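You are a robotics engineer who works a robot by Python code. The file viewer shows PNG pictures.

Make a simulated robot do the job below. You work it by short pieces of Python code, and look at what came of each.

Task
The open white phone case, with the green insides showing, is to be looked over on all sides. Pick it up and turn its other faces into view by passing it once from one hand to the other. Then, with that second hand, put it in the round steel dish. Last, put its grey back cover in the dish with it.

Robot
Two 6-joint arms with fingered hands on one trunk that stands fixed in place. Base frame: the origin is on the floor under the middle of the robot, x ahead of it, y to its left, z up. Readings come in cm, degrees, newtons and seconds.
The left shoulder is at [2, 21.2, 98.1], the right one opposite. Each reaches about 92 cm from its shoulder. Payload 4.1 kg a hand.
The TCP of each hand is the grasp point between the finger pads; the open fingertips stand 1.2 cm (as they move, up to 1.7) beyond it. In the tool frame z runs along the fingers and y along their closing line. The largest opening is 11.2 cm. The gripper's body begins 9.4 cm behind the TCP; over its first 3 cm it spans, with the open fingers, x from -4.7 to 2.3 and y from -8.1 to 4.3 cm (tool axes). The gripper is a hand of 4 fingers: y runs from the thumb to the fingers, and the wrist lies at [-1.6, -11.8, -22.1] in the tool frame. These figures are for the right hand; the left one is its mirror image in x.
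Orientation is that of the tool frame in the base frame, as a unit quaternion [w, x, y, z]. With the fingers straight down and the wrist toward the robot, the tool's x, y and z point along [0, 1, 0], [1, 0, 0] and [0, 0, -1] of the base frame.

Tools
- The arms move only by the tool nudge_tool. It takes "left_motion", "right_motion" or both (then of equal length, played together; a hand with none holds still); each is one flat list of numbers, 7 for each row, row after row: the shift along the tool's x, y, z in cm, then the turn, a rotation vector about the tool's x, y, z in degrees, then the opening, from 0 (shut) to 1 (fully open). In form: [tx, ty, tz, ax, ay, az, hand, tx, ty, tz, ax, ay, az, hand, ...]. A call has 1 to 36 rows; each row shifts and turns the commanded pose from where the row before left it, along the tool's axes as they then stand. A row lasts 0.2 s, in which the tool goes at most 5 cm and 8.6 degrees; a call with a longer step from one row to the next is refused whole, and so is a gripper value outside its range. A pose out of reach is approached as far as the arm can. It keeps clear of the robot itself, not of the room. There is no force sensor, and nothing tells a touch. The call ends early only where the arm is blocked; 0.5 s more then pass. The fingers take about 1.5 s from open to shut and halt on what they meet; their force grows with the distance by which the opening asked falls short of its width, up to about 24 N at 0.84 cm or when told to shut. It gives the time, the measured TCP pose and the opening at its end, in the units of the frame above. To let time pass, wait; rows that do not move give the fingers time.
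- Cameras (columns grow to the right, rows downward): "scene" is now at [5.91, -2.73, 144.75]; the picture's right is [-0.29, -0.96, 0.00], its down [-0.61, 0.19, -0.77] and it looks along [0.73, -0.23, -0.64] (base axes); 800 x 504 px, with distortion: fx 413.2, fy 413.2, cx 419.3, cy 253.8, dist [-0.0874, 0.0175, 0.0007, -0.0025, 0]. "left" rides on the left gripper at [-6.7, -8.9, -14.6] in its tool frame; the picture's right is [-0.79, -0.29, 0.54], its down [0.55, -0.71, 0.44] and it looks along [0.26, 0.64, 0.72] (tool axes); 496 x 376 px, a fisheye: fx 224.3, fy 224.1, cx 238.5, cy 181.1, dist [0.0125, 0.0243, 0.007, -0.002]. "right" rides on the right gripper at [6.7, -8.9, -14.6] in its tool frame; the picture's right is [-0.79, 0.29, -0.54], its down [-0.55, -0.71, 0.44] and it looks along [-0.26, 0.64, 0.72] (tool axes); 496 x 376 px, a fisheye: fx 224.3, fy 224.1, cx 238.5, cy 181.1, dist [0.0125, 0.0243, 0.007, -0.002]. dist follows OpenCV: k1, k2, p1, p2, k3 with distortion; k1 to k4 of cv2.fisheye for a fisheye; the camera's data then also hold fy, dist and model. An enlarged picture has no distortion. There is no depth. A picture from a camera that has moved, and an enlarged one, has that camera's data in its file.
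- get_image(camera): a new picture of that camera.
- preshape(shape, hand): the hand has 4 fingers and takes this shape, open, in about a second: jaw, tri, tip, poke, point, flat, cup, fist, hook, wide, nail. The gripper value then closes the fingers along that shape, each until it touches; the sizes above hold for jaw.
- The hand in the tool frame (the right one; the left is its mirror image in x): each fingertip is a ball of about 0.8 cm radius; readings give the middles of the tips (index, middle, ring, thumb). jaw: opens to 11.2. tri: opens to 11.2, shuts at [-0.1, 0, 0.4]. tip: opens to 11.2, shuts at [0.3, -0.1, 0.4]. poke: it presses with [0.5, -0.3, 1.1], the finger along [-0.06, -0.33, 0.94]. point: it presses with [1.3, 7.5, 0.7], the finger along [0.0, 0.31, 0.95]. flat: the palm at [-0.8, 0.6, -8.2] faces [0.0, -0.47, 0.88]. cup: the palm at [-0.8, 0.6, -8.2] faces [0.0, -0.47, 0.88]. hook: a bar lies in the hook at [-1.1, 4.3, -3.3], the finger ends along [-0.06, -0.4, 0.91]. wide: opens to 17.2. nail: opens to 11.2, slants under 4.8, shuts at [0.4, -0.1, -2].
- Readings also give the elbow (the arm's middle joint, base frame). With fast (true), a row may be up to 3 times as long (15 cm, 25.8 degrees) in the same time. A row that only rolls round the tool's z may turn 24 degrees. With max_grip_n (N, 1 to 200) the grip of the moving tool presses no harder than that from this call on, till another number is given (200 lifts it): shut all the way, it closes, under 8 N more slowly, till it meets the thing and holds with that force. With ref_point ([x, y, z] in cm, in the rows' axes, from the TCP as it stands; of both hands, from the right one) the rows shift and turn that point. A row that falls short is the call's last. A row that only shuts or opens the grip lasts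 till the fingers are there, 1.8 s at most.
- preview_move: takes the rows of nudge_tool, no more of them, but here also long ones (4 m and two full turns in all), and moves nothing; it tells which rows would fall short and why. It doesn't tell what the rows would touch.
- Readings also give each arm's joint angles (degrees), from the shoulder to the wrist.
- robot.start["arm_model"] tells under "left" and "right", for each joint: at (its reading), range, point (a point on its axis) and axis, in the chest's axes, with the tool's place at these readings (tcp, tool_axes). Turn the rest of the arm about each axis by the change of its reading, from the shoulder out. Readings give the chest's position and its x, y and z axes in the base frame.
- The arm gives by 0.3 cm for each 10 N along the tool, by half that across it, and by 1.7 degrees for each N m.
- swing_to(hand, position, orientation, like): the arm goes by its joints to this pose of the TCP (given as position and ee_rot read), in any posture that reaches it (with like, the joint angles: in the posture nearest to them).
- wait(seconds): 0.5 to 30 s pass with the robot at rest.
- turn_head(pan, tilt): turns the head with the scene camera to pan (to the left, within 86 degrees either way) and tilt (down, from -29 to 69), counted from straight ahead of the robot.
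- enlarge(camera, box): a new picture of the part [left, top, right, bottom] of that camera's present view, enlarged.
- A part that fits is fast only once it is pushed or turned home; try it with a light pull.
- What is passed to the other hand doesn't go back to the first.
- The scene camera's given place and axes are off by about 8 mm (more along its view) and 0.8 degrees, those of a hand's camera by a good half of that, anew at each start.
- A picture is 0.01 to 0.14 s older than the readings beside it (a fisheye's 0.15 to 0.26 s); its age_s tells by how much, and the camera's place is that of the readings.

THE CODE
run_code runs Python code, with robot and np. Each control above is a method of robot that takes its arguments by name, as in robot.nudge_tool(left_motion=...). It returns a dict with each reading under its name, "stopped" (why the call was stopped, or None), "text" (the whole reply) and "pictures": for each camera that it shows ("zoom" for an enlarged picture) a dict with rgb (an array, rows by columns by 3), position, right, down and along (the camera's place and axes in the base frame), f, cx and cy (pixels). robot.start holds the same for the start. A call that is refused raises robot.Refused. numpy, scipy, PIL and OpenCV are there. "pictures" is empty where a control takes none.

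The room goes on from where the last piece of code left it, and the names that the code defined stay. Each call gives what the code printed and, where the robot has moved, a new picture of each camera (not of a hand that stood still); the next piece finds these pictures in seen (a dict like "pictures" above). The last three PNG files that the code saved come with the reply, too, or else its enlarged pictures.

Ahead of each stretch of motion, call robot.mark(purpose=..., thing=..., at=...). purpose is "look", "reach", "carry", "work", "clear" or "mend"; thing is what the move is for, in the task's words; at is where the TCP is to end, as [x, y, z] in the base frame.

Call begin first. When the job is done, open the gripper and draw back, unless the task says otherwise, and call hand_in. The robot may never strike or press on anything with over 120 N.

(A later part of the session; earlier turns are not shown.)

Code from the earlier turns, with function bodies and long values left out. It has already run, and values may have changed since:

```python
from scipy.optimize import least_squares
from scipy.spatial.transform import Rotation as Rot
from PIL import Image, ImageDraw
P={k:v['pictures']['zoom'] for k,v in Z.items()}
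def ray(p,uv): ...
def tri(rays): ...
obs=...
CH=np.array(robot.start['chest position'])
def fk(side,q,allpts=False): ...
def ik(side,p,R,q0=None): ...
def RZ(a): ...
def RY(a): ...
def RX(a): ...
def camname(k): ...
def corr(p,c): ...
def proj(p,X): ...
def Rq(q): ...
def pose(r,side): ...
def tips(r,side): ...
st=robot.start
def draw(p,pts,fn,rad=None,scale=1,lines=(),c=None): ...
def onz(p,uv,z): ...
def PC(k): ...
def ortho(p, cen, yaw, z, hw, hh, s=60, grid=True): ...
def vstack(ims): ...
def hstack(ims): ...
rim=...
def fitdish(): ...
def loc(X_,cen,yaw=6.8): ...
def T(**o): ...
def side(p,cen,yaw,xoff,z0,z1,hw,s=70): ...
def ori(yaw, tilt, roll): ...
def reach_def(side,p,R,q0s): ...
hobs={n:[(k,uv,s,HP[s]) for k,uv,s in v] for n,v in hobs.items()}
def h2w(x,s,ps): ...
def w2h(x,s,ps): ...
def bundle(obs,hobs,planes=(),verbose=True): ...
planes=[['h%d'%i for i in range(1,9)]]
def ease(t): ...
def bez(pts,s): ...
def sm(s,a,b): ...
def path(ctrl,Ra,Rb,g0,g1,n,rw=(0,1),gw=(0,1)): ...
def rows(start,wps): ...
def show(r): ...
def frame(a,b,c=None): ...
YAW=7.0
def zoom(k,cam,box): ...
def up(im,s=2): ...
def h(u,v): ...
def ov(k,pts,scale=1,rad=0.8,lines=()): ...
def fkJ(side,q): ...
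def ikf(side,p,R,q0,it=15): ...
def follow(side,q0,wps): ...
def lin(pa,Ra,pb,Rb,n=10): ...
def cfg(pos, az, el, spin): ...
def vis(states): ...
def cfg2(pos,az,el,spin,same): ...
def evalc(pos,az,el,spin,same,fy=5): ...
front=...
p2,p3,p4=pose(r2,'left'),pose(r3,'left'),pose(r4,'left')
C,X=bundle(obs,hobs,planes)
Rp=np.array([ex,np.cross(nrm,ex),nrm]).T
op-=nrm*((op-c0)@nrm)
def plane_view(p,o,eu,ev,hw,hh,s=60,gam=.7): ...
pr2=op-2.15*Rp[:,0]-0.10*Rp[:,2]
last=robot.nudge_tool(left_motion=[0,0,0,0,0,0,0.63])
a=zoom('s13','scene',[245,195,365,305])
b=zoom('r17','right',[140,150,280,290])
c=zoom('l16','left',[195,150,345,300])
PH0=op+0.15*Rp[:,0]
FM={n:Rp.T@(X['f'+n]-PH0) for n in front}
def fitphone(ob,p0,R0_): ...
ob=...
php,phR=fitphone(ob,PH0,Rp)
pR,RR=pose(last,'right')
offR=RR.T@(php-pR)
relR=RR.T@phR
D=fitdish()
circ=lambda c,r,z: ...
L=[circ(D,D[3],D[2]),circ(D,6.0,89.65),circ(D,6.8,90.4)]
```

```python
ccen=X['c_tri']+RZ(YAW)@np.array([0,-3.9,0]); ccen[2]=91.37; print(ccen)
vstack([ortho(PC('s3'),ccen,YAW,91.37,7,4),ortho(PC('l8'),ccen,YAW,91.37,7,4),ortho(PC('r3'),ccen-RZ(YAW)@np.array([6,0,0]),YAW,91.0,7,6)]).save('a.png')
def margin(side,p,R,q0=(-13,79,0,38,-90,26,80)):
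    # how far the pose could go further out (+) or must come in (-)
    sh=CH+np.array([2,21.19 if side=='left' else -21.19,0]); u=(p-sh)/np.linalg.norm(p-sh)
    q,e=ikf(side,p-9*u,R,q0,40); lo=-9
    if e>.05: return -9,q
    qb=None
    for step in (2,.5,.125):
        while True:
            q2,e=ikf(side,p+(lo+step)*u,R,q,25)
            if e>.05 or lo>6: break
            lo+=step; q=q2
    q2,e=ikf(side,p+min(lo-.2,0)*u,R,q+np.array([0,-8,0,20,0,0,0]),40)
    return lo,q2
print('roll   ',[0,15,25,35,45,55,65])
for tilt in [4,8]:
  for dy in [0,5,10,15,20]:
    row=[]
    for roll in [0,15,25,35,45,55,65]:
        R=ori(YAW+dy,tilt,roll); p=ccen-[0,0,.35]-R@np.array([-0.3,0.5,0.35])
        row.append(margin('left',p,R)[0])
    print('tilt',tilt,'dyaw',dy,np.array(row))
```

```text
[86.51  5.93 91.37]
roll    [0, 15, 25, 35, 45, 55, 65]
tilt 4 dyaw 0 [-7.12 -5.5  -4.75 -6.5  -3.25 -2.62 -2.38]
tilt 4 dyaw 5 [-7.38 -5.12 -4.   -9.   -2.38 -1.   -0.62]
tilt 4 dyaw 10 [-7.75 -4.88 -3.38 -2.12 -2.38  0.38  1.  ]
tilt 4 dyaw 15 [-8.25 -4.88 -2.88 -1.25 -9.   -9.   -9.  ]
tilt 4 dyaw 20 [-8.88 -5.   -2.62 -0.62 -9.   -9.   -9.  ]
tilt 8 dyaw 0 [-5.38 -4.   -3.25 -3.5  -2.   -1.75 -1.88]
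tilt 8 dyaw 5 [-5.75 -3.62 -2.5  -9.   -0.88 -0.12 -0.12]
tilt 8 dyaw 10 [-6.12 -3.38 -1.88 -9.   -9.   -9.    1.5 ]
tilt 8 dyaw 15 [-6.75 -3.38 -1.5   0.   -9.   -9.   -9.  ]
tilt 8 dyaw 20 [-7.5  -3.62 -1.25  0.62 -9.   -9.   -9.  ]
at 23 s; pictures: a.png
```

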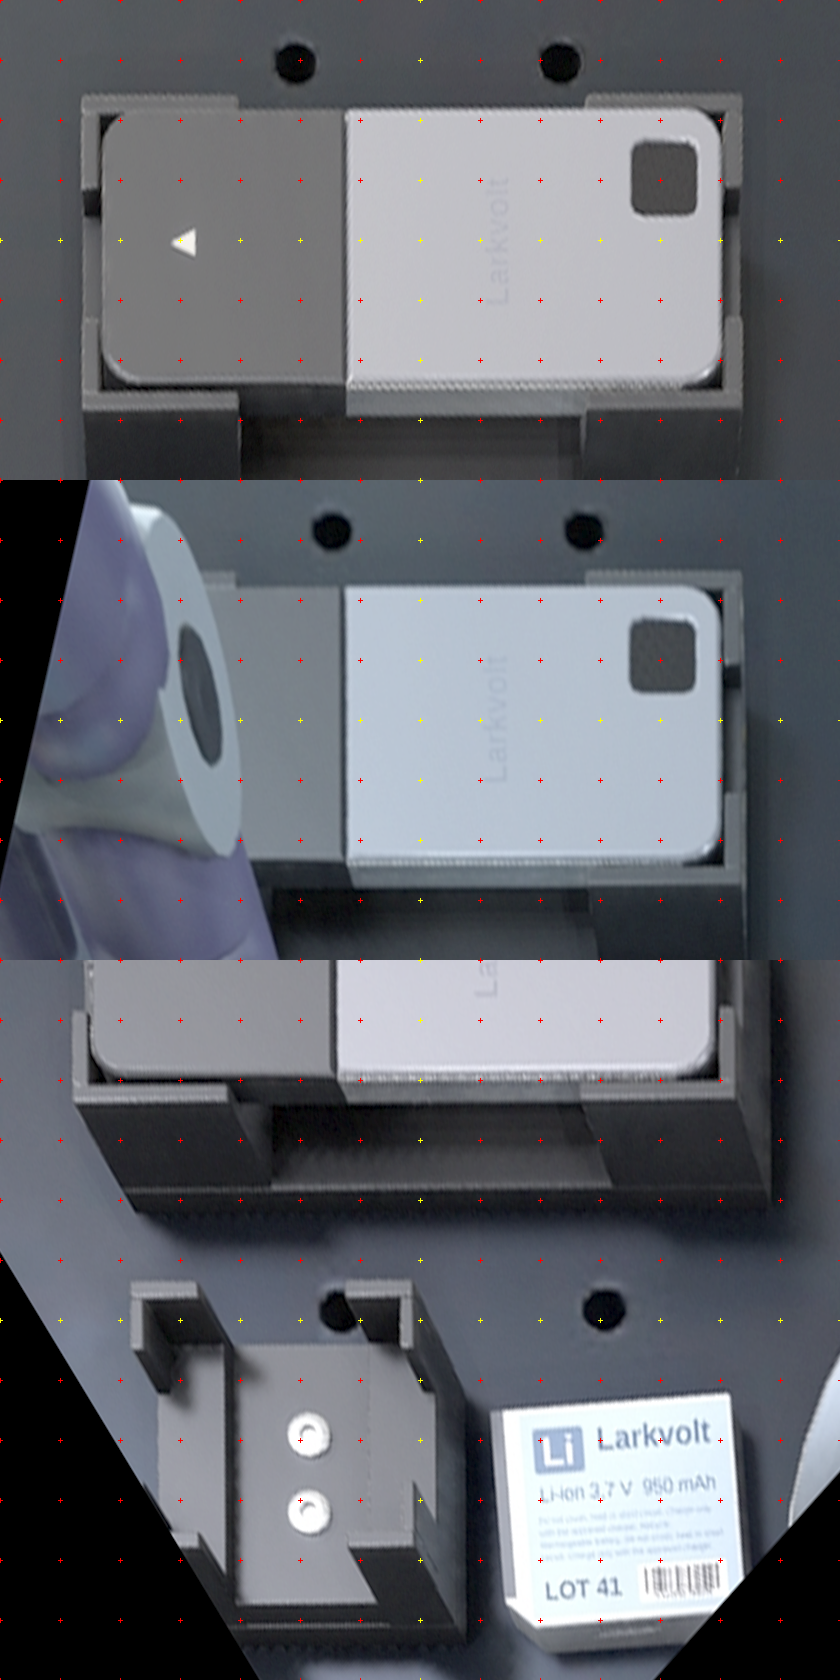

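```python
S0=corr(st['pictures']['scene'],C['s']); RS0=corr(st['pictures']['right'],C['r']); LS0=corr(st['pictures']['left'],C['l'])
print('laptop top-left',tri([ray(S0,(393,102)),ray(RS0,(284,70))]),'hinge',tri([ray(S0,(399,198)),ray(PC('l10'),h(420,525))]))
pR,RR=pose(last,'right'); pL,RL=pose(last,'left')
Rd=ori(0,0,-2)
print('phone axes at placing',(Rd@relR).round(3))
pd=np.array([D[0],D[1],0])-Rd@offR; pd[2]=91.1; print(pd)
above=pd+[-0.3,0,6.0]; Ra=ori(0,4,-2)
wr=path([pR,pR-9*RR[:,2]+[2,0,0],above+[-6,0,15],above],RR,Ra,0,0,26,rw=(0.15,0.92))
qs,e=follow('right',last['right_joint angles'],wr+[(pd,Rd,0)]); print(e); print(qs[::3].round(0),qs[-2:].round(0))
phpts=np.array([offR+relR@np.array([a,b,c]) for a in np.linspace(-5.15,5.15,8) for b in (-2.25,0,2.25) for c in (0,-1.25)])
lpts=pL+np.array(last['left_fingertips']+[[3.4,2,-3.5],[0,-5,-2],[-1,4.5,-2],[1,4.5,-2]])@RL.T
print([round(np.linalg.norm((p+phpts@R.T)[:,None]-lpts[None],axis=2).min(),1) for p,R,_ in wr][:14])
print([round((p+phpts@R.T)[:,2].min(),1) for p,R,_ in wr][14:])
mr=rows((pR,RR),wr); pv=robot.preview_move(right_motion=mr)['text']; print(pv)
```

```text
laptop top-left (array([ 92.64, -24.82, 112.93]), [0.17, 0.17]) hinge (array([ 90.47, -25.11,  88.  ]), [0.99, 0.99])
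phone axes at placing [[ 0.04 -1.   -0.07]
 [ 1.    0.03  0.02]
 [-0.02 -0.07  1.  ]]
[ 75.45 -12.44  91.1 ]
0.01926175254455881
[[  -7.   36.    0.   66.   64.   80. -105.]
 [  -6.   36.    0.   64.   64.   82. -103.]
 [  -4.   37.    0.   58.   63.   83.  -97.]
 [  -3.   36.    0.   56.   58.   75.  -88.]
 [  -5.   35.    0.   57.   47.   59.  -73.]
 [ -10.   36.    0.   61.   25.   40.  -46.]
 [ -15.   41.    0.   65.  -11.   30.   -2.]
 [ -17.   48.    0.   62.  -35.   35.   28.]
 [ -17.   53.    0.   57.  -40.   39.   35.]
 [ -15.   59.    0.   55.  -39.   39.   33.]] [[-17.  53.   0.  57. -41.  39.  35.]
 [-15.  59.   0.  55. -39.  39.  33.]]
[np.float64(2.1), np.float64(2.1), np.float64(2.0), np.float64(2.1), np.float64(2.6), np.float64(3.1), np.float64(3.6), np.float64(4.0), np.float64(4.1), np.float64(4.6), np.float64(5.5), np.float64(6.7), np.float64(8.1), np.float64(9.7)]
[np.float64(105.8), np.float64(104.5), np.float64(103.3), np.float64(102.1), np.float64(100.9), np.float64(99.7), np.float64(98.7), np.float64(97.7), np.float64(96.8), np.float64(96.1), np.float64(95.7), np.float64(95.6)]
rows 26 max step 2.02 max turn 7.58
every row is in reach
right fingertips at the last pose, as now bent (base frame): [[77.7, -11.6, 97.0], [77.6, -13.5, 97.0], [72.3, -15.3, 103.3], [72.1, -12.4, 96.7]]
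at 23 s; pictures: scene
```

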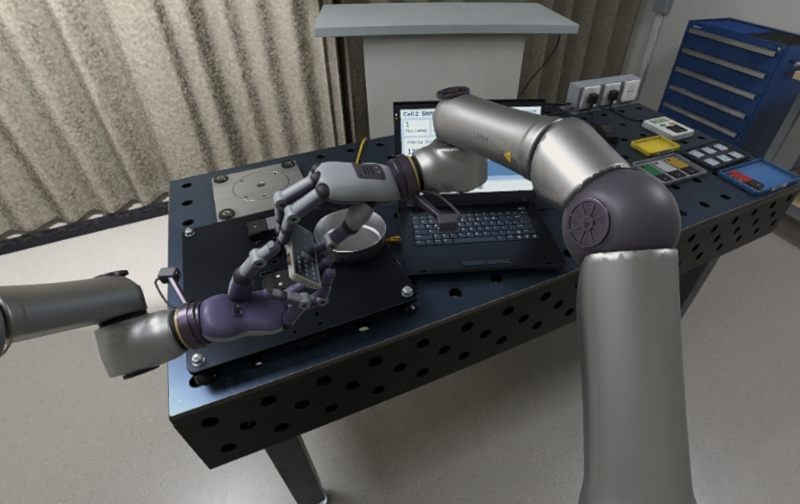

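```python
robot.mark(purpose='carry',thing='open white phone case, to the round steel dish',at=above.round(1).tolist())
last=robot.nudge_tool(right_motion=mr); show(last); r8=last; print(above)
a=zoom('s14','scene',[295,175,415,270]); b=zoom('r18','right',[130,130,310,310])
a.save('a.png'); up(b).save('b.png')
```

```text
stopped: None t 28.5
left [48.8, -0.1, 109.85] [-0.041, -0.054, -0.381, 0.922] w 6.91 [[-0.95, 4.32, 0.52], [1.11, 4.26, 0.39], [2.62, -2.08, -4.6], [0.06, -4.44, 0.32]] [0.2, 40.1, 0.0, 93.5, 81.9, 81.2, 39.2] [28.57, 30.26, 122.75]
right [75.25, -12.41, 97.17] [0.013, 0.706, 0.708, 0.036] w 3.64 [[0.81, 2.45, 0.36], [-1.16, 2.34, 0.49], [-2.71, -2.4, -6.28], [-0.01, -3.01, 0.29]] [-16.7, 53.5, 0.0, 56.2, -40.2, 39.7, 34.2] [32.42, -18.94, 119.16]
[ 75.15 -12.44  97.1 ]
at 29 s; pictures: scene, right, a.png, b.png
```

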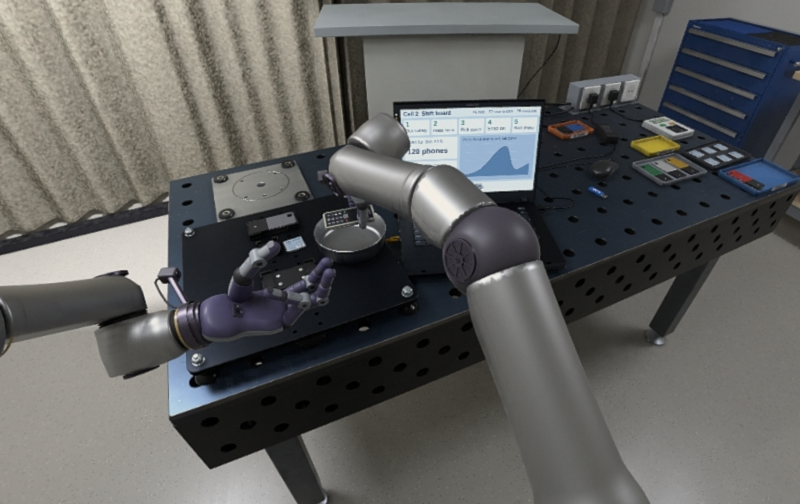

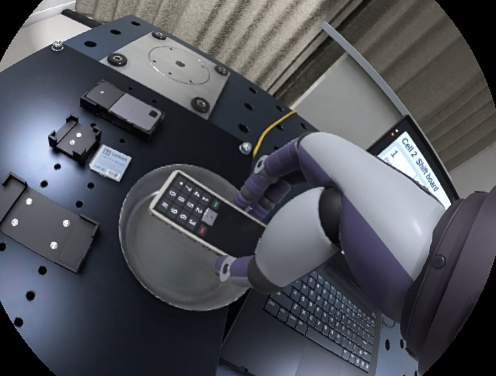

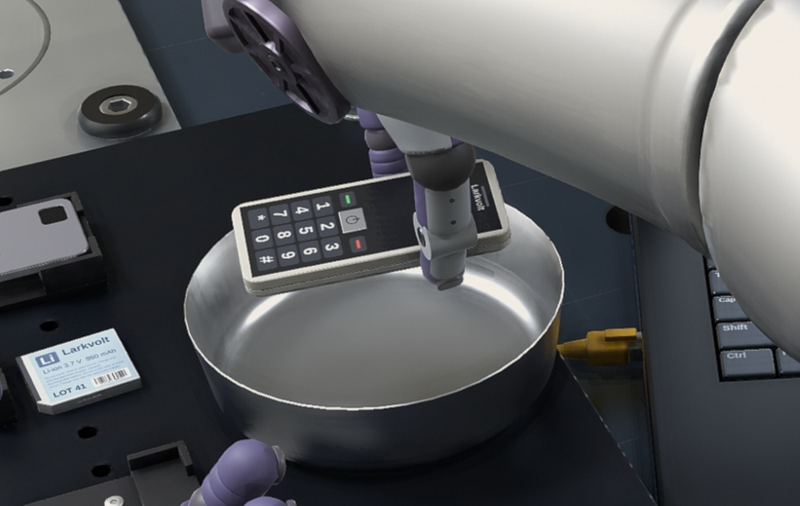

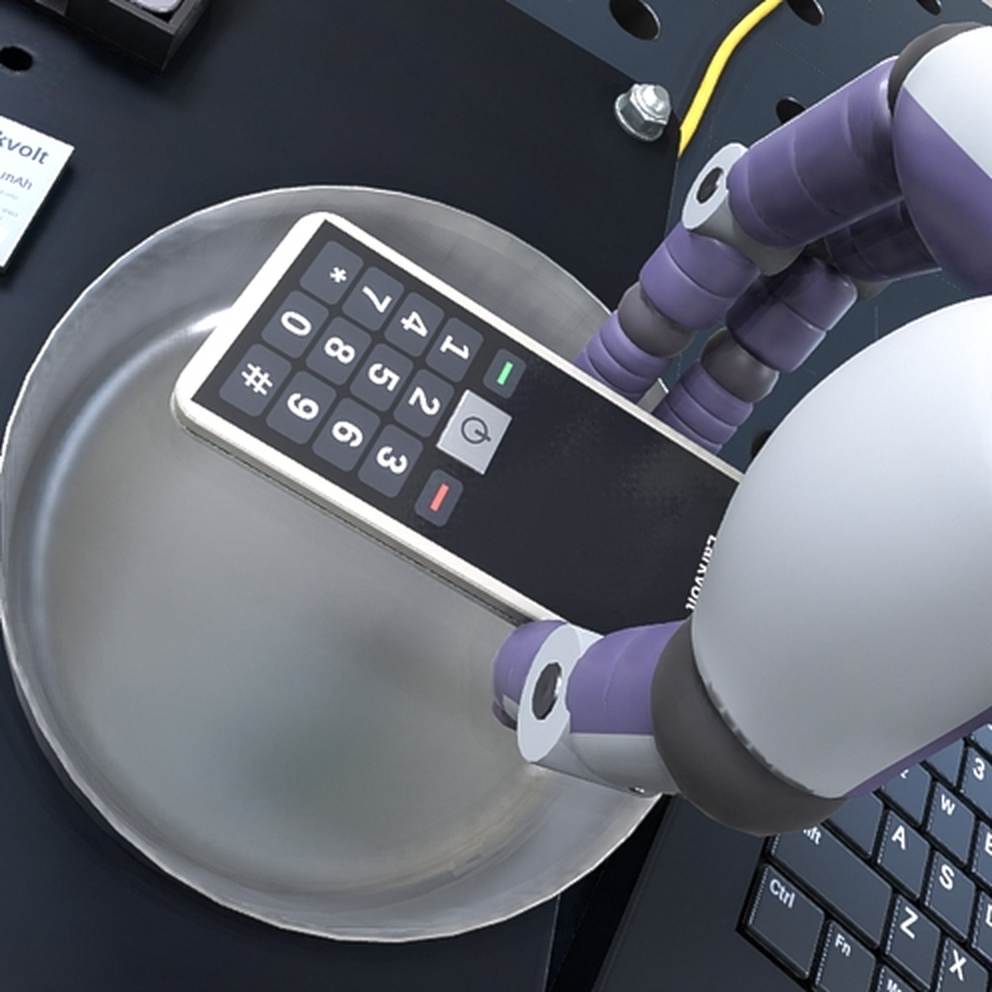

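```python
pR,RR=pose(last,'right')
ob={'s14':{'1':(323,205),'5':(305,231),'0':(263,238),'#':(266,259),'*':(261,218),'grn':(348,200),'red':(358,244),'pwr':(352,220),'3':(332,247)},
    'r18':{n:h(*uv) for n,uv in {'1':(454,347),'5':(382,374),'0':(295,323),'#':(256,381),'*':(339,276),'grn':(505,373),'red':(439,497),'pwr':(476,431),'3':(391,459)}.items()}}
php,phR=fitphone(ob,pR+RR@offR,RR@relR); offR=RR.T@(php-pR); relR=RR.T@phR; print(php,offR,relR)
rim['r18']=[h(*a) for a in [(330,185),(200,212),(70,310),(5,450),(20,680),(120,820),(280,922),(400,941),(540,900),(640,820),(560,275),(450,208)]]
D=fitdish()
zoom('s15','scene',[195,230,345,345]); 
zoom('r19','right',[40,65,175,190])
def toolgrid(k,ps,xoff,yr=(-9,8),zr=(-12,3),s=50):
    o=ps[0]+ps[1]@np.array([xoff,0,-4.]); return plane_view(PC(k),o,ps[1][:,1],ps[1][:,2],8,7,s=s)
hstack([toolgrid('s10',p4,4.0),toolgrid('s10',p4,0.0)]).save('a.png')
hstack([toolgrid('s15',pose(last,'left'),4.0),toolgrid('s15',pose(last,'left'),0.0)]).save('b.png')
up(Image.fromarray(P['r19']['rgb'])).save('c.png')
```

```text
res 4.693137193029315
[ 74.76 -10.01  97.47] [ 2.41 -0.46 -0.26] [[ 1.    0.03  0.07]
 [ 0.03 -1.   -0.06]
 [ 0.07  0.06 -1.  ]]
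[ 75.28 -10.04  93.83   7.52] 0.40720155651763346
at 29 s; pictures: a.png, b.png, c.png
```

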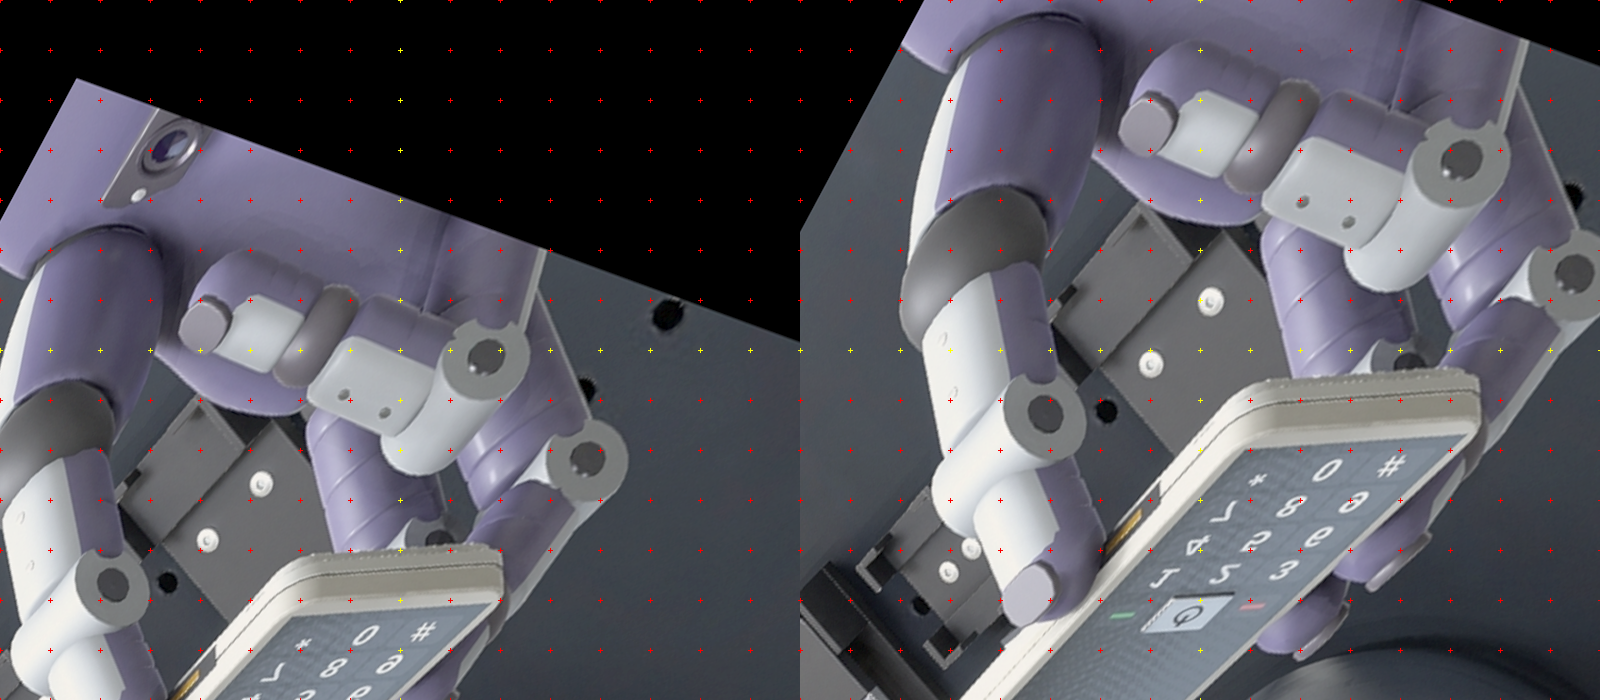

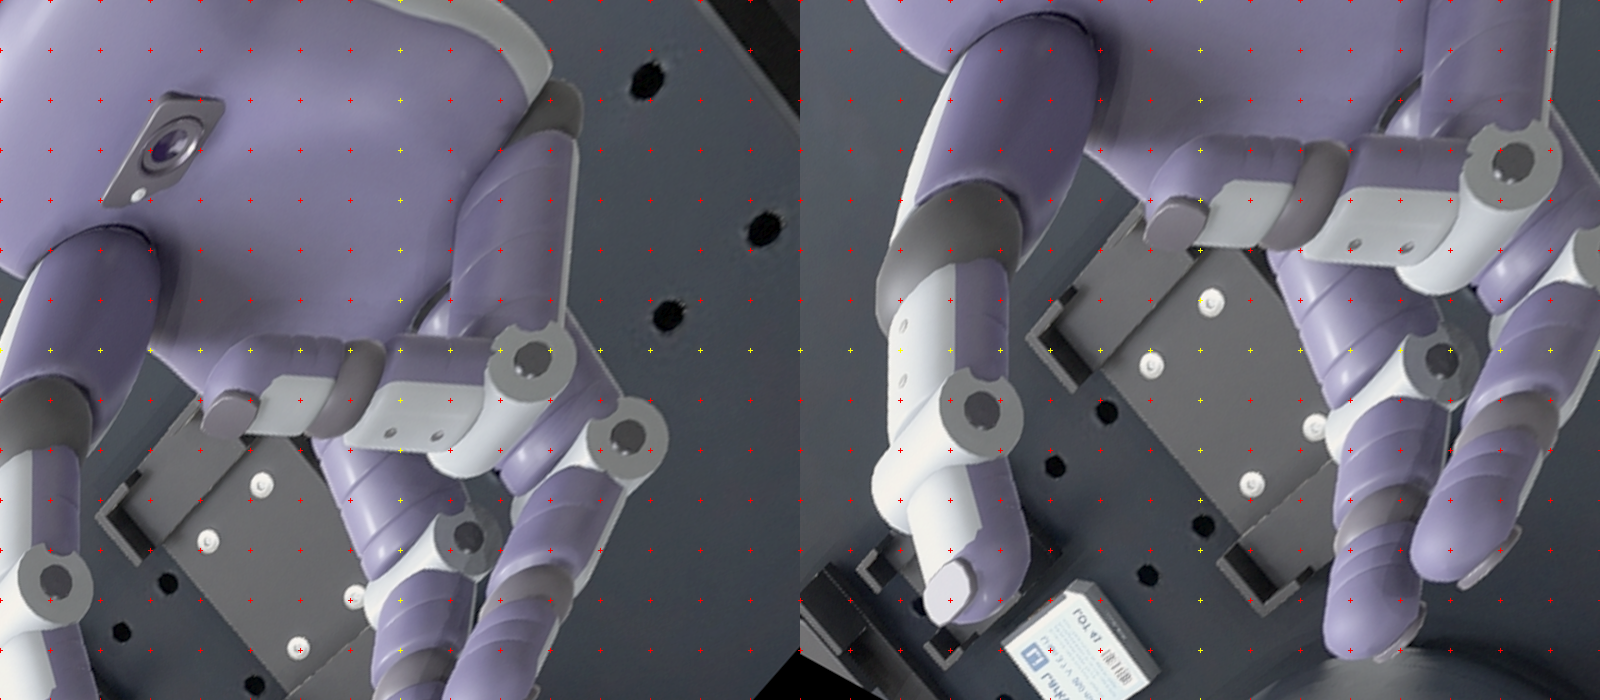

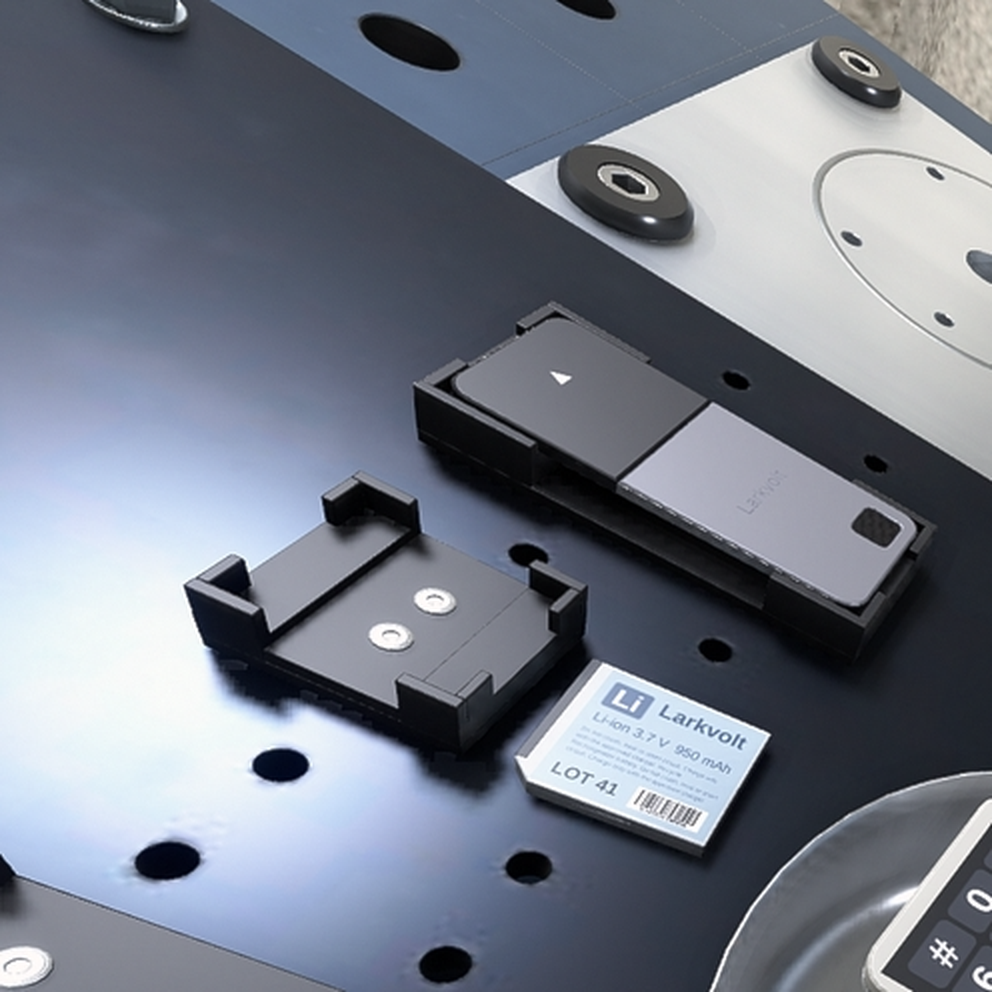

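```python
offR=np.array([2.39,-0.32,-0.16])
Rd=ori(0,0.5,-2.5)
pd=np.array([D[0],D[1],0])-Rd@offR; pd[2]=91.05; print(pd,(Rd@relR).round(3))
pR,RR=pose(last,'right')
wr=path([pR,pd+[0,0,3],pd],RR,Rd,0,0,8,rw=(0,.7)); mr=rows((pR,RR),wr)
robot.mark(purpose='carry',thing='open white phone case, into the round steel dish',at=pd.round(1).tolist())
last=robot.nudge_tool(right_motion=mr); show(last); r9=last
a=zoom('s16','scene',[300,190,400,270]); b=zoom('r20','right',[110,130,310,330])
a.save('a.png'); up(b).save('b.png')
```

```text
[ 75.61 -12.42  91.05] [[ 0.03 -1.   -0.07]
 [ 1.    0.03  0.02]
 [-0.02 -0.07  1.  ]]
rows 8 max step 1.13 max turn 0.92
stopped: None t 30.3
left [48.79, -0.1, 109.86] [-0.041, -0.054, -0.381, 0.922] w 6.91 [[-0.95, 4.32, 0.52], [1.11, 4.26, 0.39], [2.62, -2.08, -4.6], [0.06, -4.44, 0.32]] [0.2, 40.1, 0.0, 93.5, 81.9, 81.2, 39.2] [28.57, 30.26, 122.75]
right [75.43, -12.32, 91.08] [-0.011, 0.706, 0.708, 0.021] w 3.61 [[0.81, 2.45, 0.36], [-1.03, 2.39, 0.5], [-2.71, -2.4, -6.28], [-0.01, -3.01, 0.29]] [-14.5, 58.0, 0.0, 56.5, -39.3, 37.0, 34.3] [34.62, -19.09, 116.53]
at 30 s; pictures: scene, right, a.png, b.png
```

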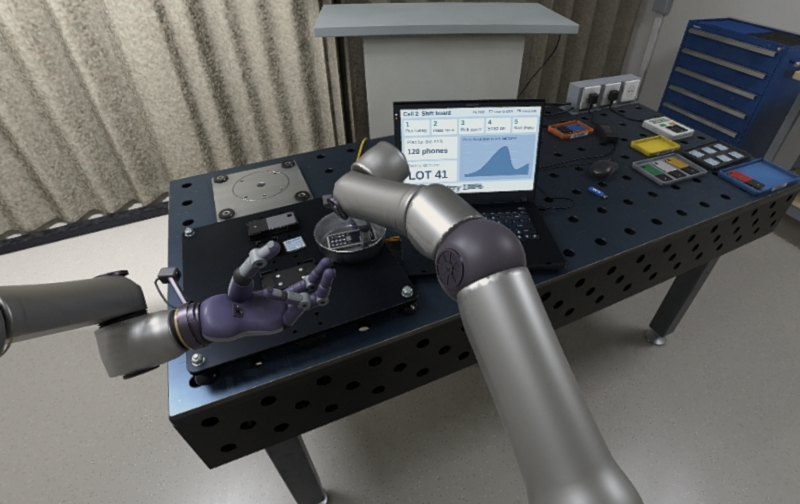

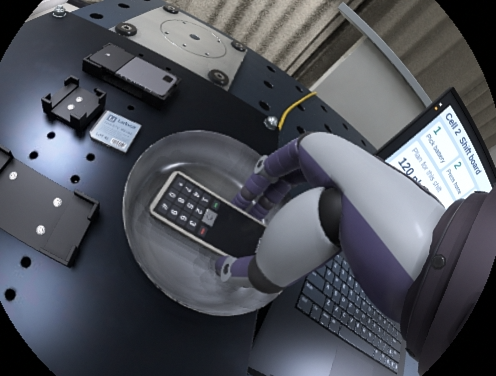

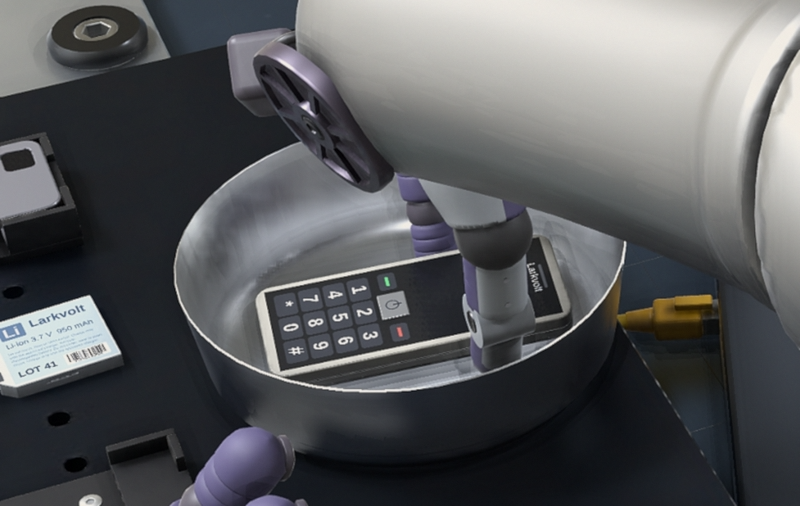

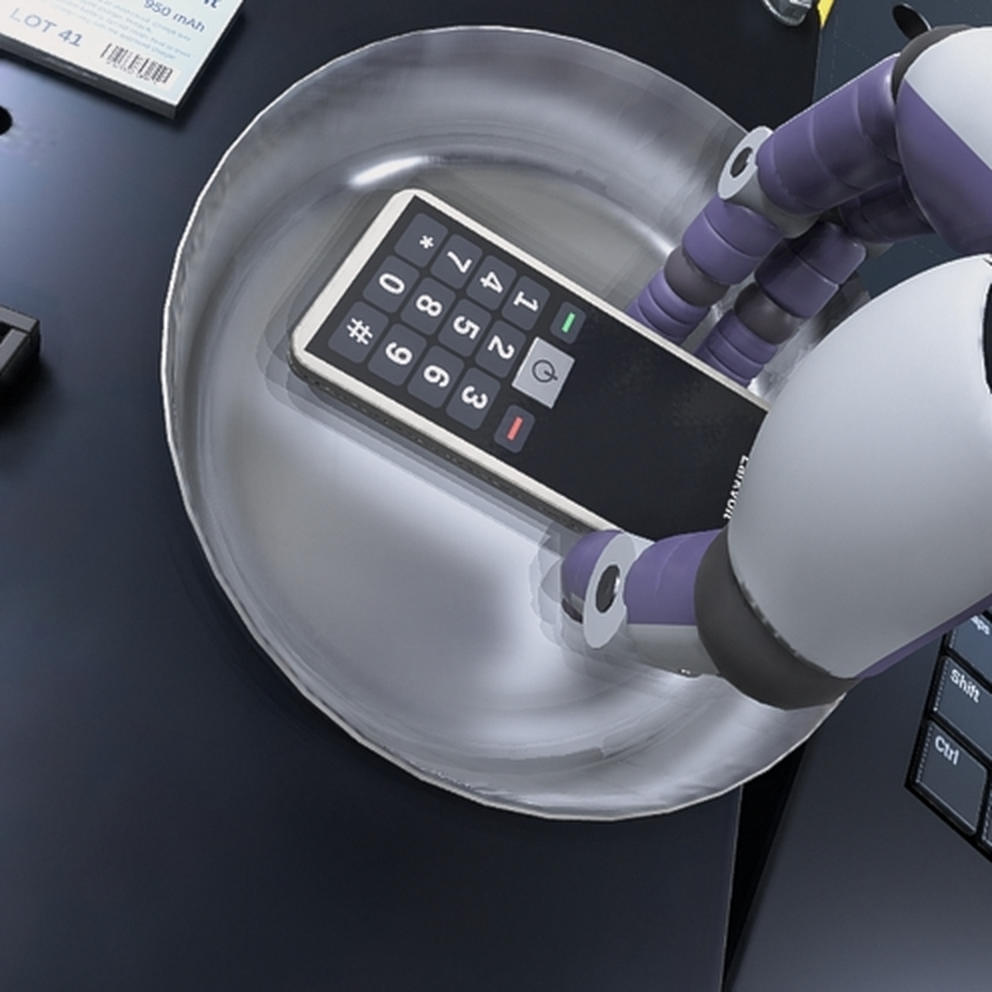

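```python
robot.mark(purpose='clear',thing='open white phone case',at=last['right_position'])
last=robot.nudge_tool(right_motion=[0,0,0,0,0,0,0.53]); show(last); r10=last
a=zoom('s17','scene',[300,190,400,270]); b=zoom('r21','right',[110,130,310,330])
a.save('a.png'); up(b).save('b.png')
```

```text
stopped: None t 31.8
left [48.79, -0.1, 109.85] [-0.041, -0.054, -0.381, 0.922] w 6.91 [[-0.95, 4.32, 0.52], [1.11, 4.26, 0.39], [2.62, -2.08, -4.6], [0.06, -4.44, 0.32]] [0.2, 40.1, 0.0, 93.5, 81.9, 81.2, 39.2] [28.57, 30.26, 122.75]
right [75.41, -12.34, 91.05] [-0.011, 0.706, 0.708, 0.021] w 6.52 [[0.88, 3.68, 0.52], [-1.09, 4.27, 0.39], [-2.67, -2.13, -4.54], [0.06, -4.16, 0.41]] [-14.5, 58.0, 0.0, 56.5, -39.2, 37.0, 34.2] [34.62, -19.09, 116.53]
at 32 s; pictures: scene, right, a.png, b.png
```

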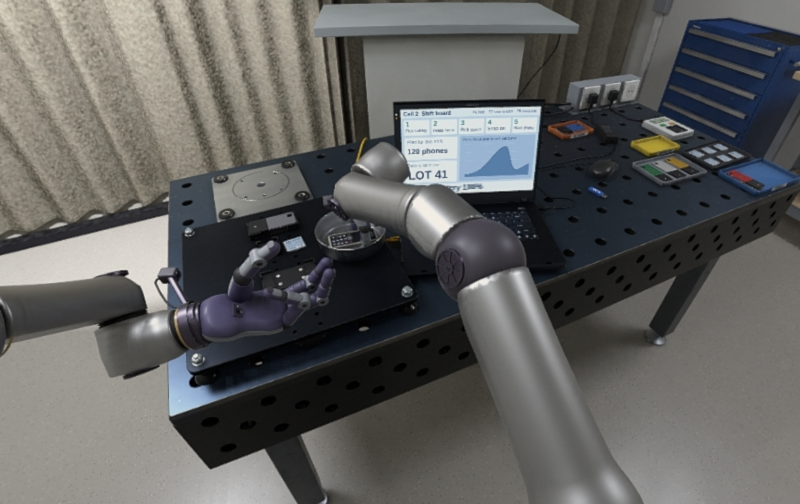

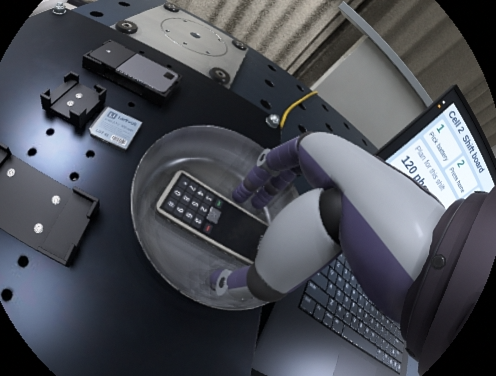

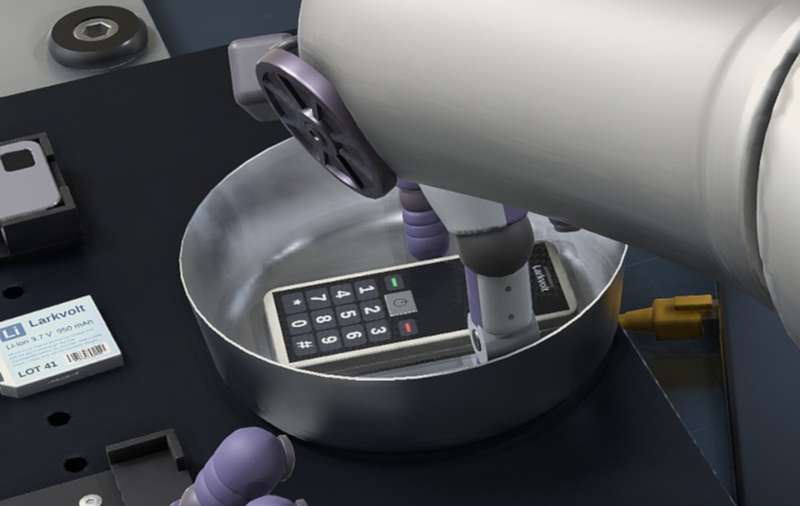

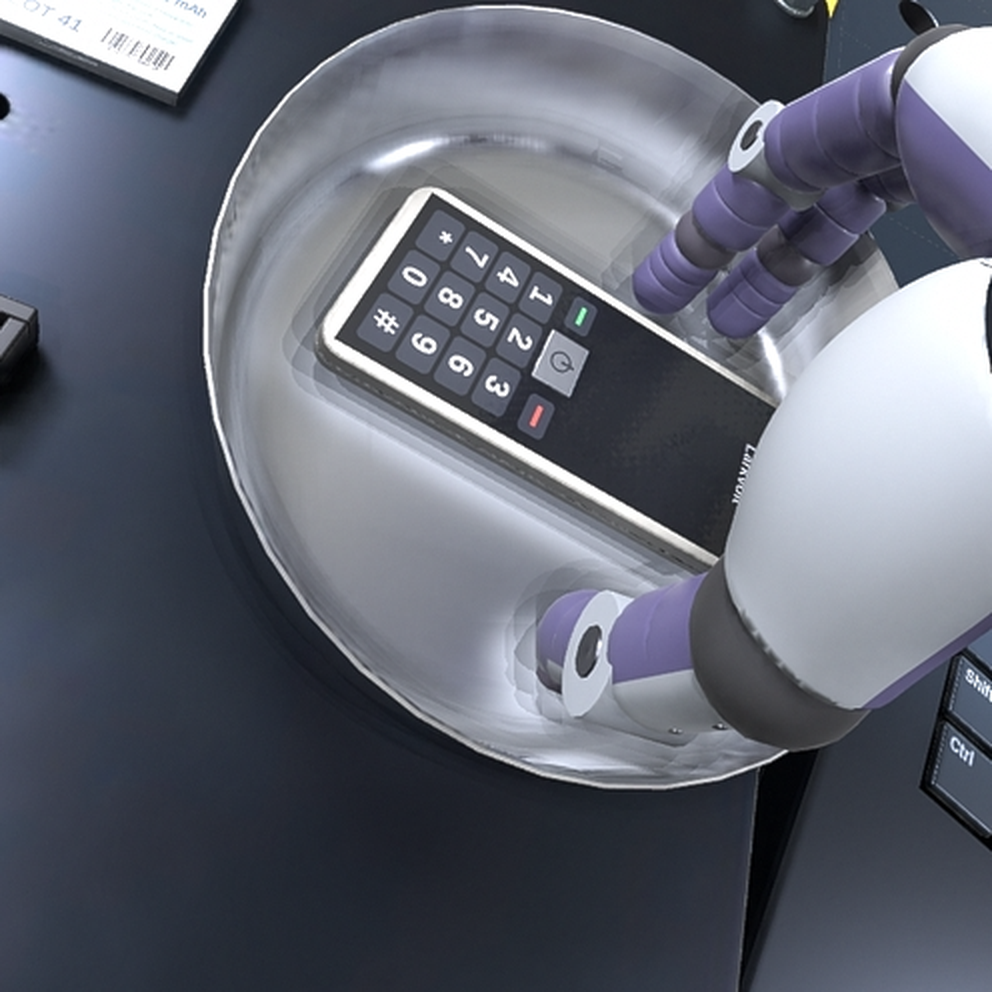

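```python
for n,uv in {'c_tri':(561,378),'c_cam':(875,527),'c_near':(618,483),'c_far':(712,402),'bn1':(435,601),'bn2':(391,636),'h1':(736,380),'h2':(876,464),'h3':(714,650),'h4':(280,765),'h5':(529,867)}.items(): obs[n]['r19']=h(*uv)
C,X=bundle(obs,hobs,planes,verbose=False); print(C,{n:X[n] for n in ['c_tri','c_cam','h1','h3']})
cc=X['c_tri']+RZ(YAW)@np.array([-0.06,-3.78,0]); cc[2]=91.37; print('cover centre',cc)
def LC(x): return RZ(YAW).T@(x-np.array([cc[0],cc[1],0]))
for n,o in {'bat post FR outer':dict(s3=(429,337),r3=(196,327),r19=h(587,587),l8=h(393,633)),'bat post FR inner':dict(s3=(376,348),r19=h(536,561),l8=h(333,672)),
 'bat post FL outer':dict(s3=(209,392),r19=h(359,471),r14=h(494,479)),
 'cnest NL':dict(s3=(144,327),r3=(81,190),l3=(119,359),r19=h(414,387)),'cnest NR':dict(s3=(637,205),r3=(385,382),r19=h(868,626),l8=h(622,284)),
 'cnest FR':dict(s3=(590,89),r19=h(938,527),l8=h(508,118)),'cnest FL':dict(s3=(113,201),r19=h(553,302)),
 'gap NL':dict(s3=(262,299),r19=h(534,453)),'gap NR':dict(s3=(526,237),r19=h(769,577)),
 'cover lower':dict(s3=(346,280),r3=(216,275),r19=h(618,492),l8=h(279,547)),'cover top near':dict(s3=(343,266),r19=h(618,483),l8=h(270,533)),
 'battery FL':dict(s3=(490,391),r19=h(611,664),l8=h(512,672))}.items():
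    x,e=T(**o); print(n,LC(x),e)
vstack([ortho(PC('r19'),cc,YAW,91.37,7,4),ortho(PC('l8'),cc,YAW,91.37,7,4)]).save('a.png')
```

```text
{'s': array([ 0.35, -0.73, -1.98, -0.87,  0.54,  0.35]), 'r': array([ 0.05, -0.64, -0.65,  0.01, -0.33, -0.09]), 'l': array([ 0.26, -0.08, -0.13,  0.17, -0.36, -0.19])} {'c_tri': array([85.73,  9.91, 91.47]), 'c_cam': array([87.69,  2.15, 91.56]), 'h1': array([91.71,  8.9 , 89.63]), 'h3': array([82.41,  3.1 , 89.62])}
cover centre [86.13  6.15 91.37]
bat post FR outer [-5.72 -0.2  91.56] [0.05, 0.05, 0.01, 0.01]
bat post FR inner [-5.66  0.9  91.53] [0.02, 0.03, 0.03]
bat post FL outer [-5.64  4.48 91.46] [0.01, 0.02, 0.01]
cnest NL [-2.62  5.43 91.42] [0.05, 0.02, 0.05, 0.05]
cnest NR [-2.48 -5.47 91.4 ] [0.05, 0.03, 0.06, 0.07]
cnest FR [ 2.27 -5.43 91.63] [0.03, 0.03, 0.03]
cnest FL [ 2.53  5.5  91.41] [0.04, 0.04]
gap NL [-2.47  2.92 91.24] [0.05, 0.05]
gap NR [-2.61 -2.87 91.36] [0.06, 0.06]
cover lower [-2.07  1.11 90.98] [0.01, 0.07, 0.05, 0.04]
cover top near [-2.27  1.06 91.49] [0.03, 0.04, 0.05]
battery FL [-6.28 -1.15 90.06] [0.01, 0.0, 0.01]
at 32 s; pictures: a.png
```

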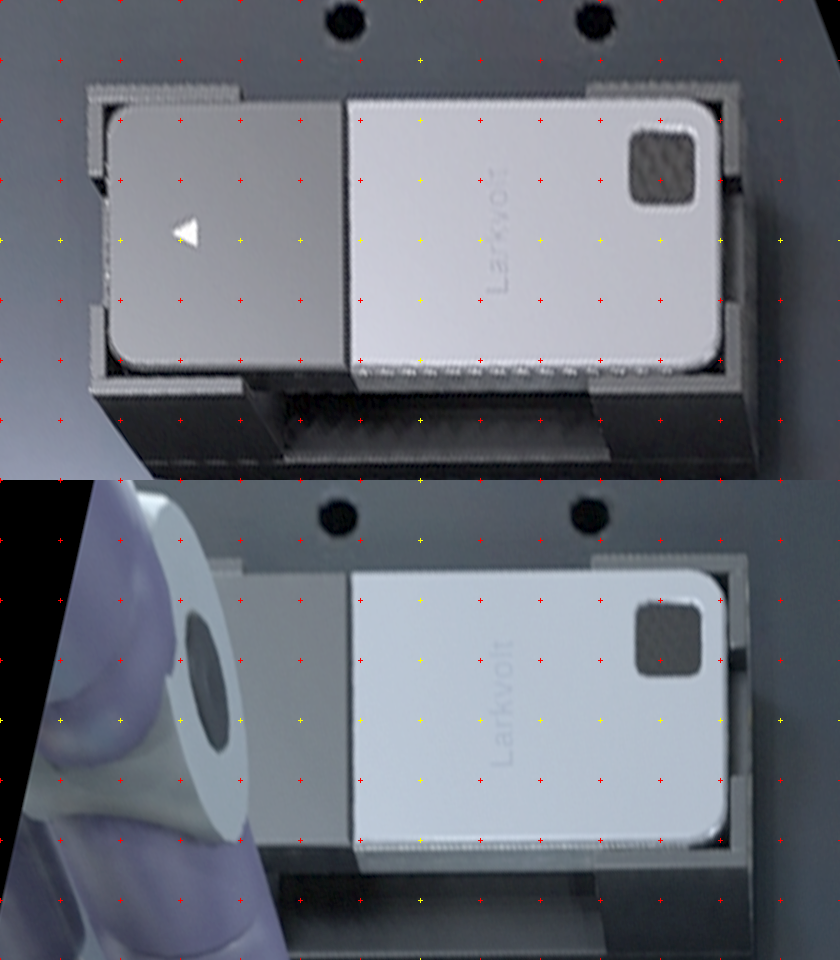

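```python
def handmodel(gt,gf):
    # spheres (centre in left tool frame, radius); gt, gf: |y| of thumb tip and finger tips
    a=(gt-2.87)/1.57; b=(gf-2.67)/1.63
    th=np.array([0.05,-gt,0.33]); hub=np.array([0.05,-4.06-1.05*a,-1.8-0.25*a]); mcp=np.array([0,-4.6-0.5*a,-5.7-0.3*a]); tb=np.array([0,-4.2,-9.5])
    mt=np.array([1.08,gf,0.4]); mp=np.array([1.05,5.4+0.9*b,-3.7-0.45*b]); mm=np.array([1.0,3.6,-9.0])
    it=np.array([-0.85-0.1*b,gf,0.4]); ip=np.array([-1.1,4.1+0.7*b,-3.6-0.3*b]); im=np.array([-1.2,2.6,-8.8])
    rp=np.array([3.2,1.7+0.8*b,-3.65]); rt=np.array([2.66,-2.4+0.3*b,-5.6+1.0*b]); rm=np.array([3.2,2.3,-8.8])
    S=[]
    def seg(n,p,q,r0,r1,k=5,first=0):
        for t in np.linspace(0,1,k)[first:]: S.append((n,p+(q-p)*t,r0+(r1-r0)*t))
    def disc(n,c,hl,r):
        for sx in(-1,1):
            for ang in np.linspace(0,2*np.pi,10,endpoint=False): S.append((n,c+np.array([sx*hl,r*np.cos(ang),r*np.sin(ang)]),0.0))
    ut=(th-hub)/np.linalg.norm(th-hub)
    S.append(('Ttip',th,.8)); S.append(('Ttip',th+0.3*ut,.75)); seg('thumb',th,hub,.8,.85,4,1); disc('thub',hub,1.0,.85); seg('thumb',hub,mcp,.9,1.3); seg('tbase',mcp,tb,1.3,1.8)
    for n,t,p,m_ in [('M',mt,mp,mm),('I',it,ip,im)]:
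        u=(t-p)/np.linalg.norm(t-p); S.append((n+'tip',t,.8)); S.append((n+'tip',t+.2*u,.75)); seg(n,t,p,.8,.85,6,1); disc(n+'hub',p,1.0,.85); seg(n,p,m_,.9,1.0)
    disc('Rhub',rp,1.0,.9); seg('R',rp,rt,.85,.8); seg('R',rp,rm,.9,1.0)
    for y in (-6,-3,0,3):
        for z in (-10.4,-12): S.append(('palm',np.array([3.7,y,z]),1.0))
    return [s[0] for s in S],np.array([s[1] for s in S]),np.array([s[2] for s in S])
ZT=91.45
BOX={'plate':([-50,-50,80],[50,50,ZT-1.85]),'floor':([-2.58,-5.5,80],[2.58,5.5,ZT-1.45]),'wallL':([-2.58,2.9,80],[2.58,5.5,ZT-.05]),'wallR':([-2.58,-5.5,80],[2.58,-2.9,ZT-.05]),
     'cover':([-2.27,-5.15,ZT-.47],[2.27,5.15,ZT]),'postR':([-6.85,-0.2,80],[-5.65,0.95,ZT+.1]),'postL':([-6.85,3.35,80],[-5.65,4.5,ZT+.1]),'bnest':([-10.8,-0.2,80],[-5.65,4.5,ZT-1.1]),'battery':([-10.5,-5.2,80],[-6.2,-0.9,ZT-1.35])}
def clear(names,W,r,skip=()):
    out=[]
    for b,(lo,hi) in BOX.items():
        d=np.maximum(np.array(lo)-W,W-np.array(hi)); sd=np.linalg.norm(np.maximum(d,0),axis=1)+np.minimum(d.max(1),0)-r
        for n in set(names):
            if (n,b) in skip: continue
            out.append((round(float(min(sd[i] for i,m_ in enumerate(names) if m_==n)),2),n,b))
    return sorted(out)
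def grasp(dy,tilt,roll,vt,zt,gopen=3.8,extra=0.0):
    R=ori(dy,tilt,roll)  # in the cover's frame
    # closed: thumb ball at u=-2.92, middle ball at u=+2.92
    g=(5.84-R[0]@np.array([1.03,0,.07]))/R[0,1]/2
    t=np.array([0.05,-g+extra,.33]); p=np.array([-2.92,vt,zt])-R@t
    n,c,r=handmodel(g-extra,g+extra); Wc=p+c@R.T
    n2,c2,r2=handmodel(gopen,gopen); Wo=p+c2@R.T
    cl=clear(n,Wc,r,skip=[('Ttip','cover'),('Mtip','cover'),('thumb','cover'),('M','cover')]); co=clear(n2,Wo,r2)
    return R,p,Wc[n.index('Mtip')],Wc[n.index('Itip')],g,cl,co
def margin2(side,p,R):
    best=(-9,None); sh=CH+np.array([2,21.19 if side=='left' else -21.19,0]); u=(p-sh)/np.linalg.norm(p-sh)
    for q0 in [(-13,76,0,45,-90,26,80),(-10,76,0,45,-150,30,100),(-15,72,0,45,-20,30,-20),(-15,72,0,45,90,-26,-100),(-15,72,0,45,40,-26,-70)]:
        q,e=ikf(side,p-3*u,R,q0,60)
        if e>.05: continue
        lo=-3; qg=None
        for step in (1,.25):
            while lo<6:
                q2,e=ikf(side,p+(lo+step)*u,R,q,30)
                if e>.05: break
                lo+=step; q=q2
                if abs(lo)<1e-6: qg=q2
        if lo>best[0]: best=(lo,(qg if qg is not None else q).round(0))
    return best
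for dy,tilt,roll in [(10,10,35),(15,10,35),(20,10,30),(20,10,35),(10,11,42),(15,11,42),(10,12,48),(5,12,48)]:
    R,p,M,I,g,cl,co=grasp(dy,tilt,roll,-1.8,ZT-.45)
    pw=np.array([cc[0],cc[1],0])+RZ(YAW)@p
    print((dy,tilt,roll),'M',M-[0,0,ZT],'I',I-[0,0,ZT],'g',round(g,2),margin2('left',pw,RZ(YAW)@R)); print('   closed',cl[:5]); print('   open',co[:6])
```

```text
(10, 10, 35) M [ 2.92  0.05 -0.04] I [ 3.01 -1.56  1.07] g 3.03 (-0.75, array([-13.,  79.,   0.,  18., -18.,  31.,  40.]))
   closed [(0.07, 'Ttip', 'floor'), (0.24, 'Ttip', 'wallR'), (0.37, 'thub', 'postR'), (0.4, 'Itip', 'cover'), (0.46, 'Ttip', 'plate')]
   open [(0.22, 'thub', 'postR'), (0.31, 'Ttip', 'plate'), (0.38, 'Ttip', 'floor'), (0.43, 'thumb', 'postR'), (0.49, 'Ttip', 'wallR'), (0.52, 'Ttip', 'cover')]
(15, 10, 35) M [ 2.92  0.6  -0.  ] I [ 3.15 -1.    1.1 ] g 3.12 (0, array([-14.,  78.,   0.,  24., -31.,  27.,  56.]))
   closed [(0.07, 'Ttip', 'floor'), (0.26, 'Ttip', 'wallR'), (0.36, 'thub', 'postR'), (0.46, 'Ttip', 'plate'), (0.53, 'Itip', 'cover')]
   open [(0.3, 'Ttip', 'floor'), (0.33, 'Ttip', 'plate'), (0.37, 'thub', 'postR'), (0.39, 'Ttip', 'wallR'), (0.4, 'Ttip', 'cover'), (0.5, 'Mtip', 'cover')]
(20, 10, 30) M [2.92 1.24 0.12] I [ 3.34 -0.42  1.08] g 3.26 (-0.25, array([-16.,  79.,   0.,  24., -46.,  32.,  70.]))
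   closed [(0.05, 'Ttip', 'floor'), (0.29, 'Ttip', 'wallR'), (0.44, 'Ttip', 'plate'), (0.66, 'Itip', 'cover'), (0.68, 'Mtip', 'floor')]
   open [(0.2, 'Ttip', 'floor'), (0.25, 'Ttip', 'cover'), (0.31, 'Ttip', 'wallR'), (0.34, 'Ttip', 'plate'), (0.37, 'Mtip', 'cover'), (0.73, 'thub', 'postR')]
(20, 10, 35) M [2.92 1.18 0.04] I [ 3.29 -0.4   1.15] g 3.25 (0.5, array([-13.,  72.,   0.,  43., -61.,  19.,  89.]))
   closed [(0.07, 'Ttip', 'floor'), (0.27, 'Ttip', 'wallR'), (0.46, 'Ttip', 'plate'), (0.49, 'thub', 'postR'), (0.59, 'Rhub', 'cover')]
   open [(0.21, 'Ttip', 'floor'), (0.26, 'Ttip', 'cover'), (0.3, 'Ttip', 'wallR'), (0.35, 'Ttip', 'plate'), (0.37, 'Mtip', 'cover'), (0.55, 'thub', 'postR')]
(10, 11, 42) M [ 2.92 -0.04 -0.03] I [ 2.93 -1.51  1.25] g 3.01 (0, array([-12.,  80.,   0.,  14.,  -5.,  28.,  32.]))
   closed [(-0.02, 'Rhub', 'cover'), (0.03, 'Rhub', 'wallL'), (0.09, 'Ttip', 'floor'), (0.22, 'Ttip', 'wallR'), (0.25, 'thub', 'postR')]
   open [(-0.03, 'thub', 'postR'), (0.06, 'Rhub', 'cover'), (0.11, 'Rhub', 'wallL'), (0.15, 'thumb', 'postR'), (0.32, 'Ttip', 'plate'), (0.39, 'Ttip', 'floor')]
(15, 11, 42) M [2.92 0.51 0.01] I [ 3.06 -0.96  1.29] g 3.11 (-9, None)
   closed [(0.01, 'Rhub', 'cover'), (0.06, 'Rhub', 'wallL'), (0.09, 'Ttip', 'floor'), (0.13, 'thub', 'postR'), (0.23, 'Ttip', 'wallR')]
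   open [(0.07, 'Rhub', 'cover'), (0.08, 'thub', 'postR'), (0.12, 'Rhub', 'wallL'), (0.25, 'thumb', 'postR'), (0.31, 'Ttip', 'floor'), (0.33, 'Ttip', 'plate')]
(10, 12, 48) M [ 2.92 -0.12  0.  ] I [ 2.85 -1.46  1.42] g 3.0 (1, array([ -5.,  70.,   0.,  50., -84.,  -8., 111.]))
   closed [(-0.42, 'Rhub', 'wallL'), (-0.12, 'Rhub', 'cover'), (-0.02, 'R', 'cover'), (0.03, 'R', 'wallL'), (0.12, 'Ttip', 'floor')]
   open [(-0.34, 'Rhub', 'wallL'), (-0.27, 'thub', 'postR'), (-0.2, 'Rhub', 'cover'), (-0.07, 'thumb', 'postR'), (0.06, 'R', 'cover'), (0.11, 'R', 'wallL')]
(5, 12, 48) M [ 2.92 -0.65 -0.02] I [ 2.73 -1.97  1.39] g 2.94 (0, array([   0.,   78.,    0.,   30., -132.,  -22.,  155.]))
   closed [(-0.44, 'Rhub', 'wallL'), (-0.1, 'Rhub', 'cover'), (-0.04, 'R', 'cover'), (0.01, 'R', 'wallL'), (0.12, 'Ttip', 'floor')]
   open [(-0.35, 'Rhub', 'wallL'), (-0.19, 'Rhub', 'cover'), (-0.16, 'thub', 'postR'), (-0.08, 'thumb', 'postR'), (0.04, 'R', 'cover'), (0.09, 'R', 'wallL')]
at 32 s; pictures: none, as the robot has not moved
```

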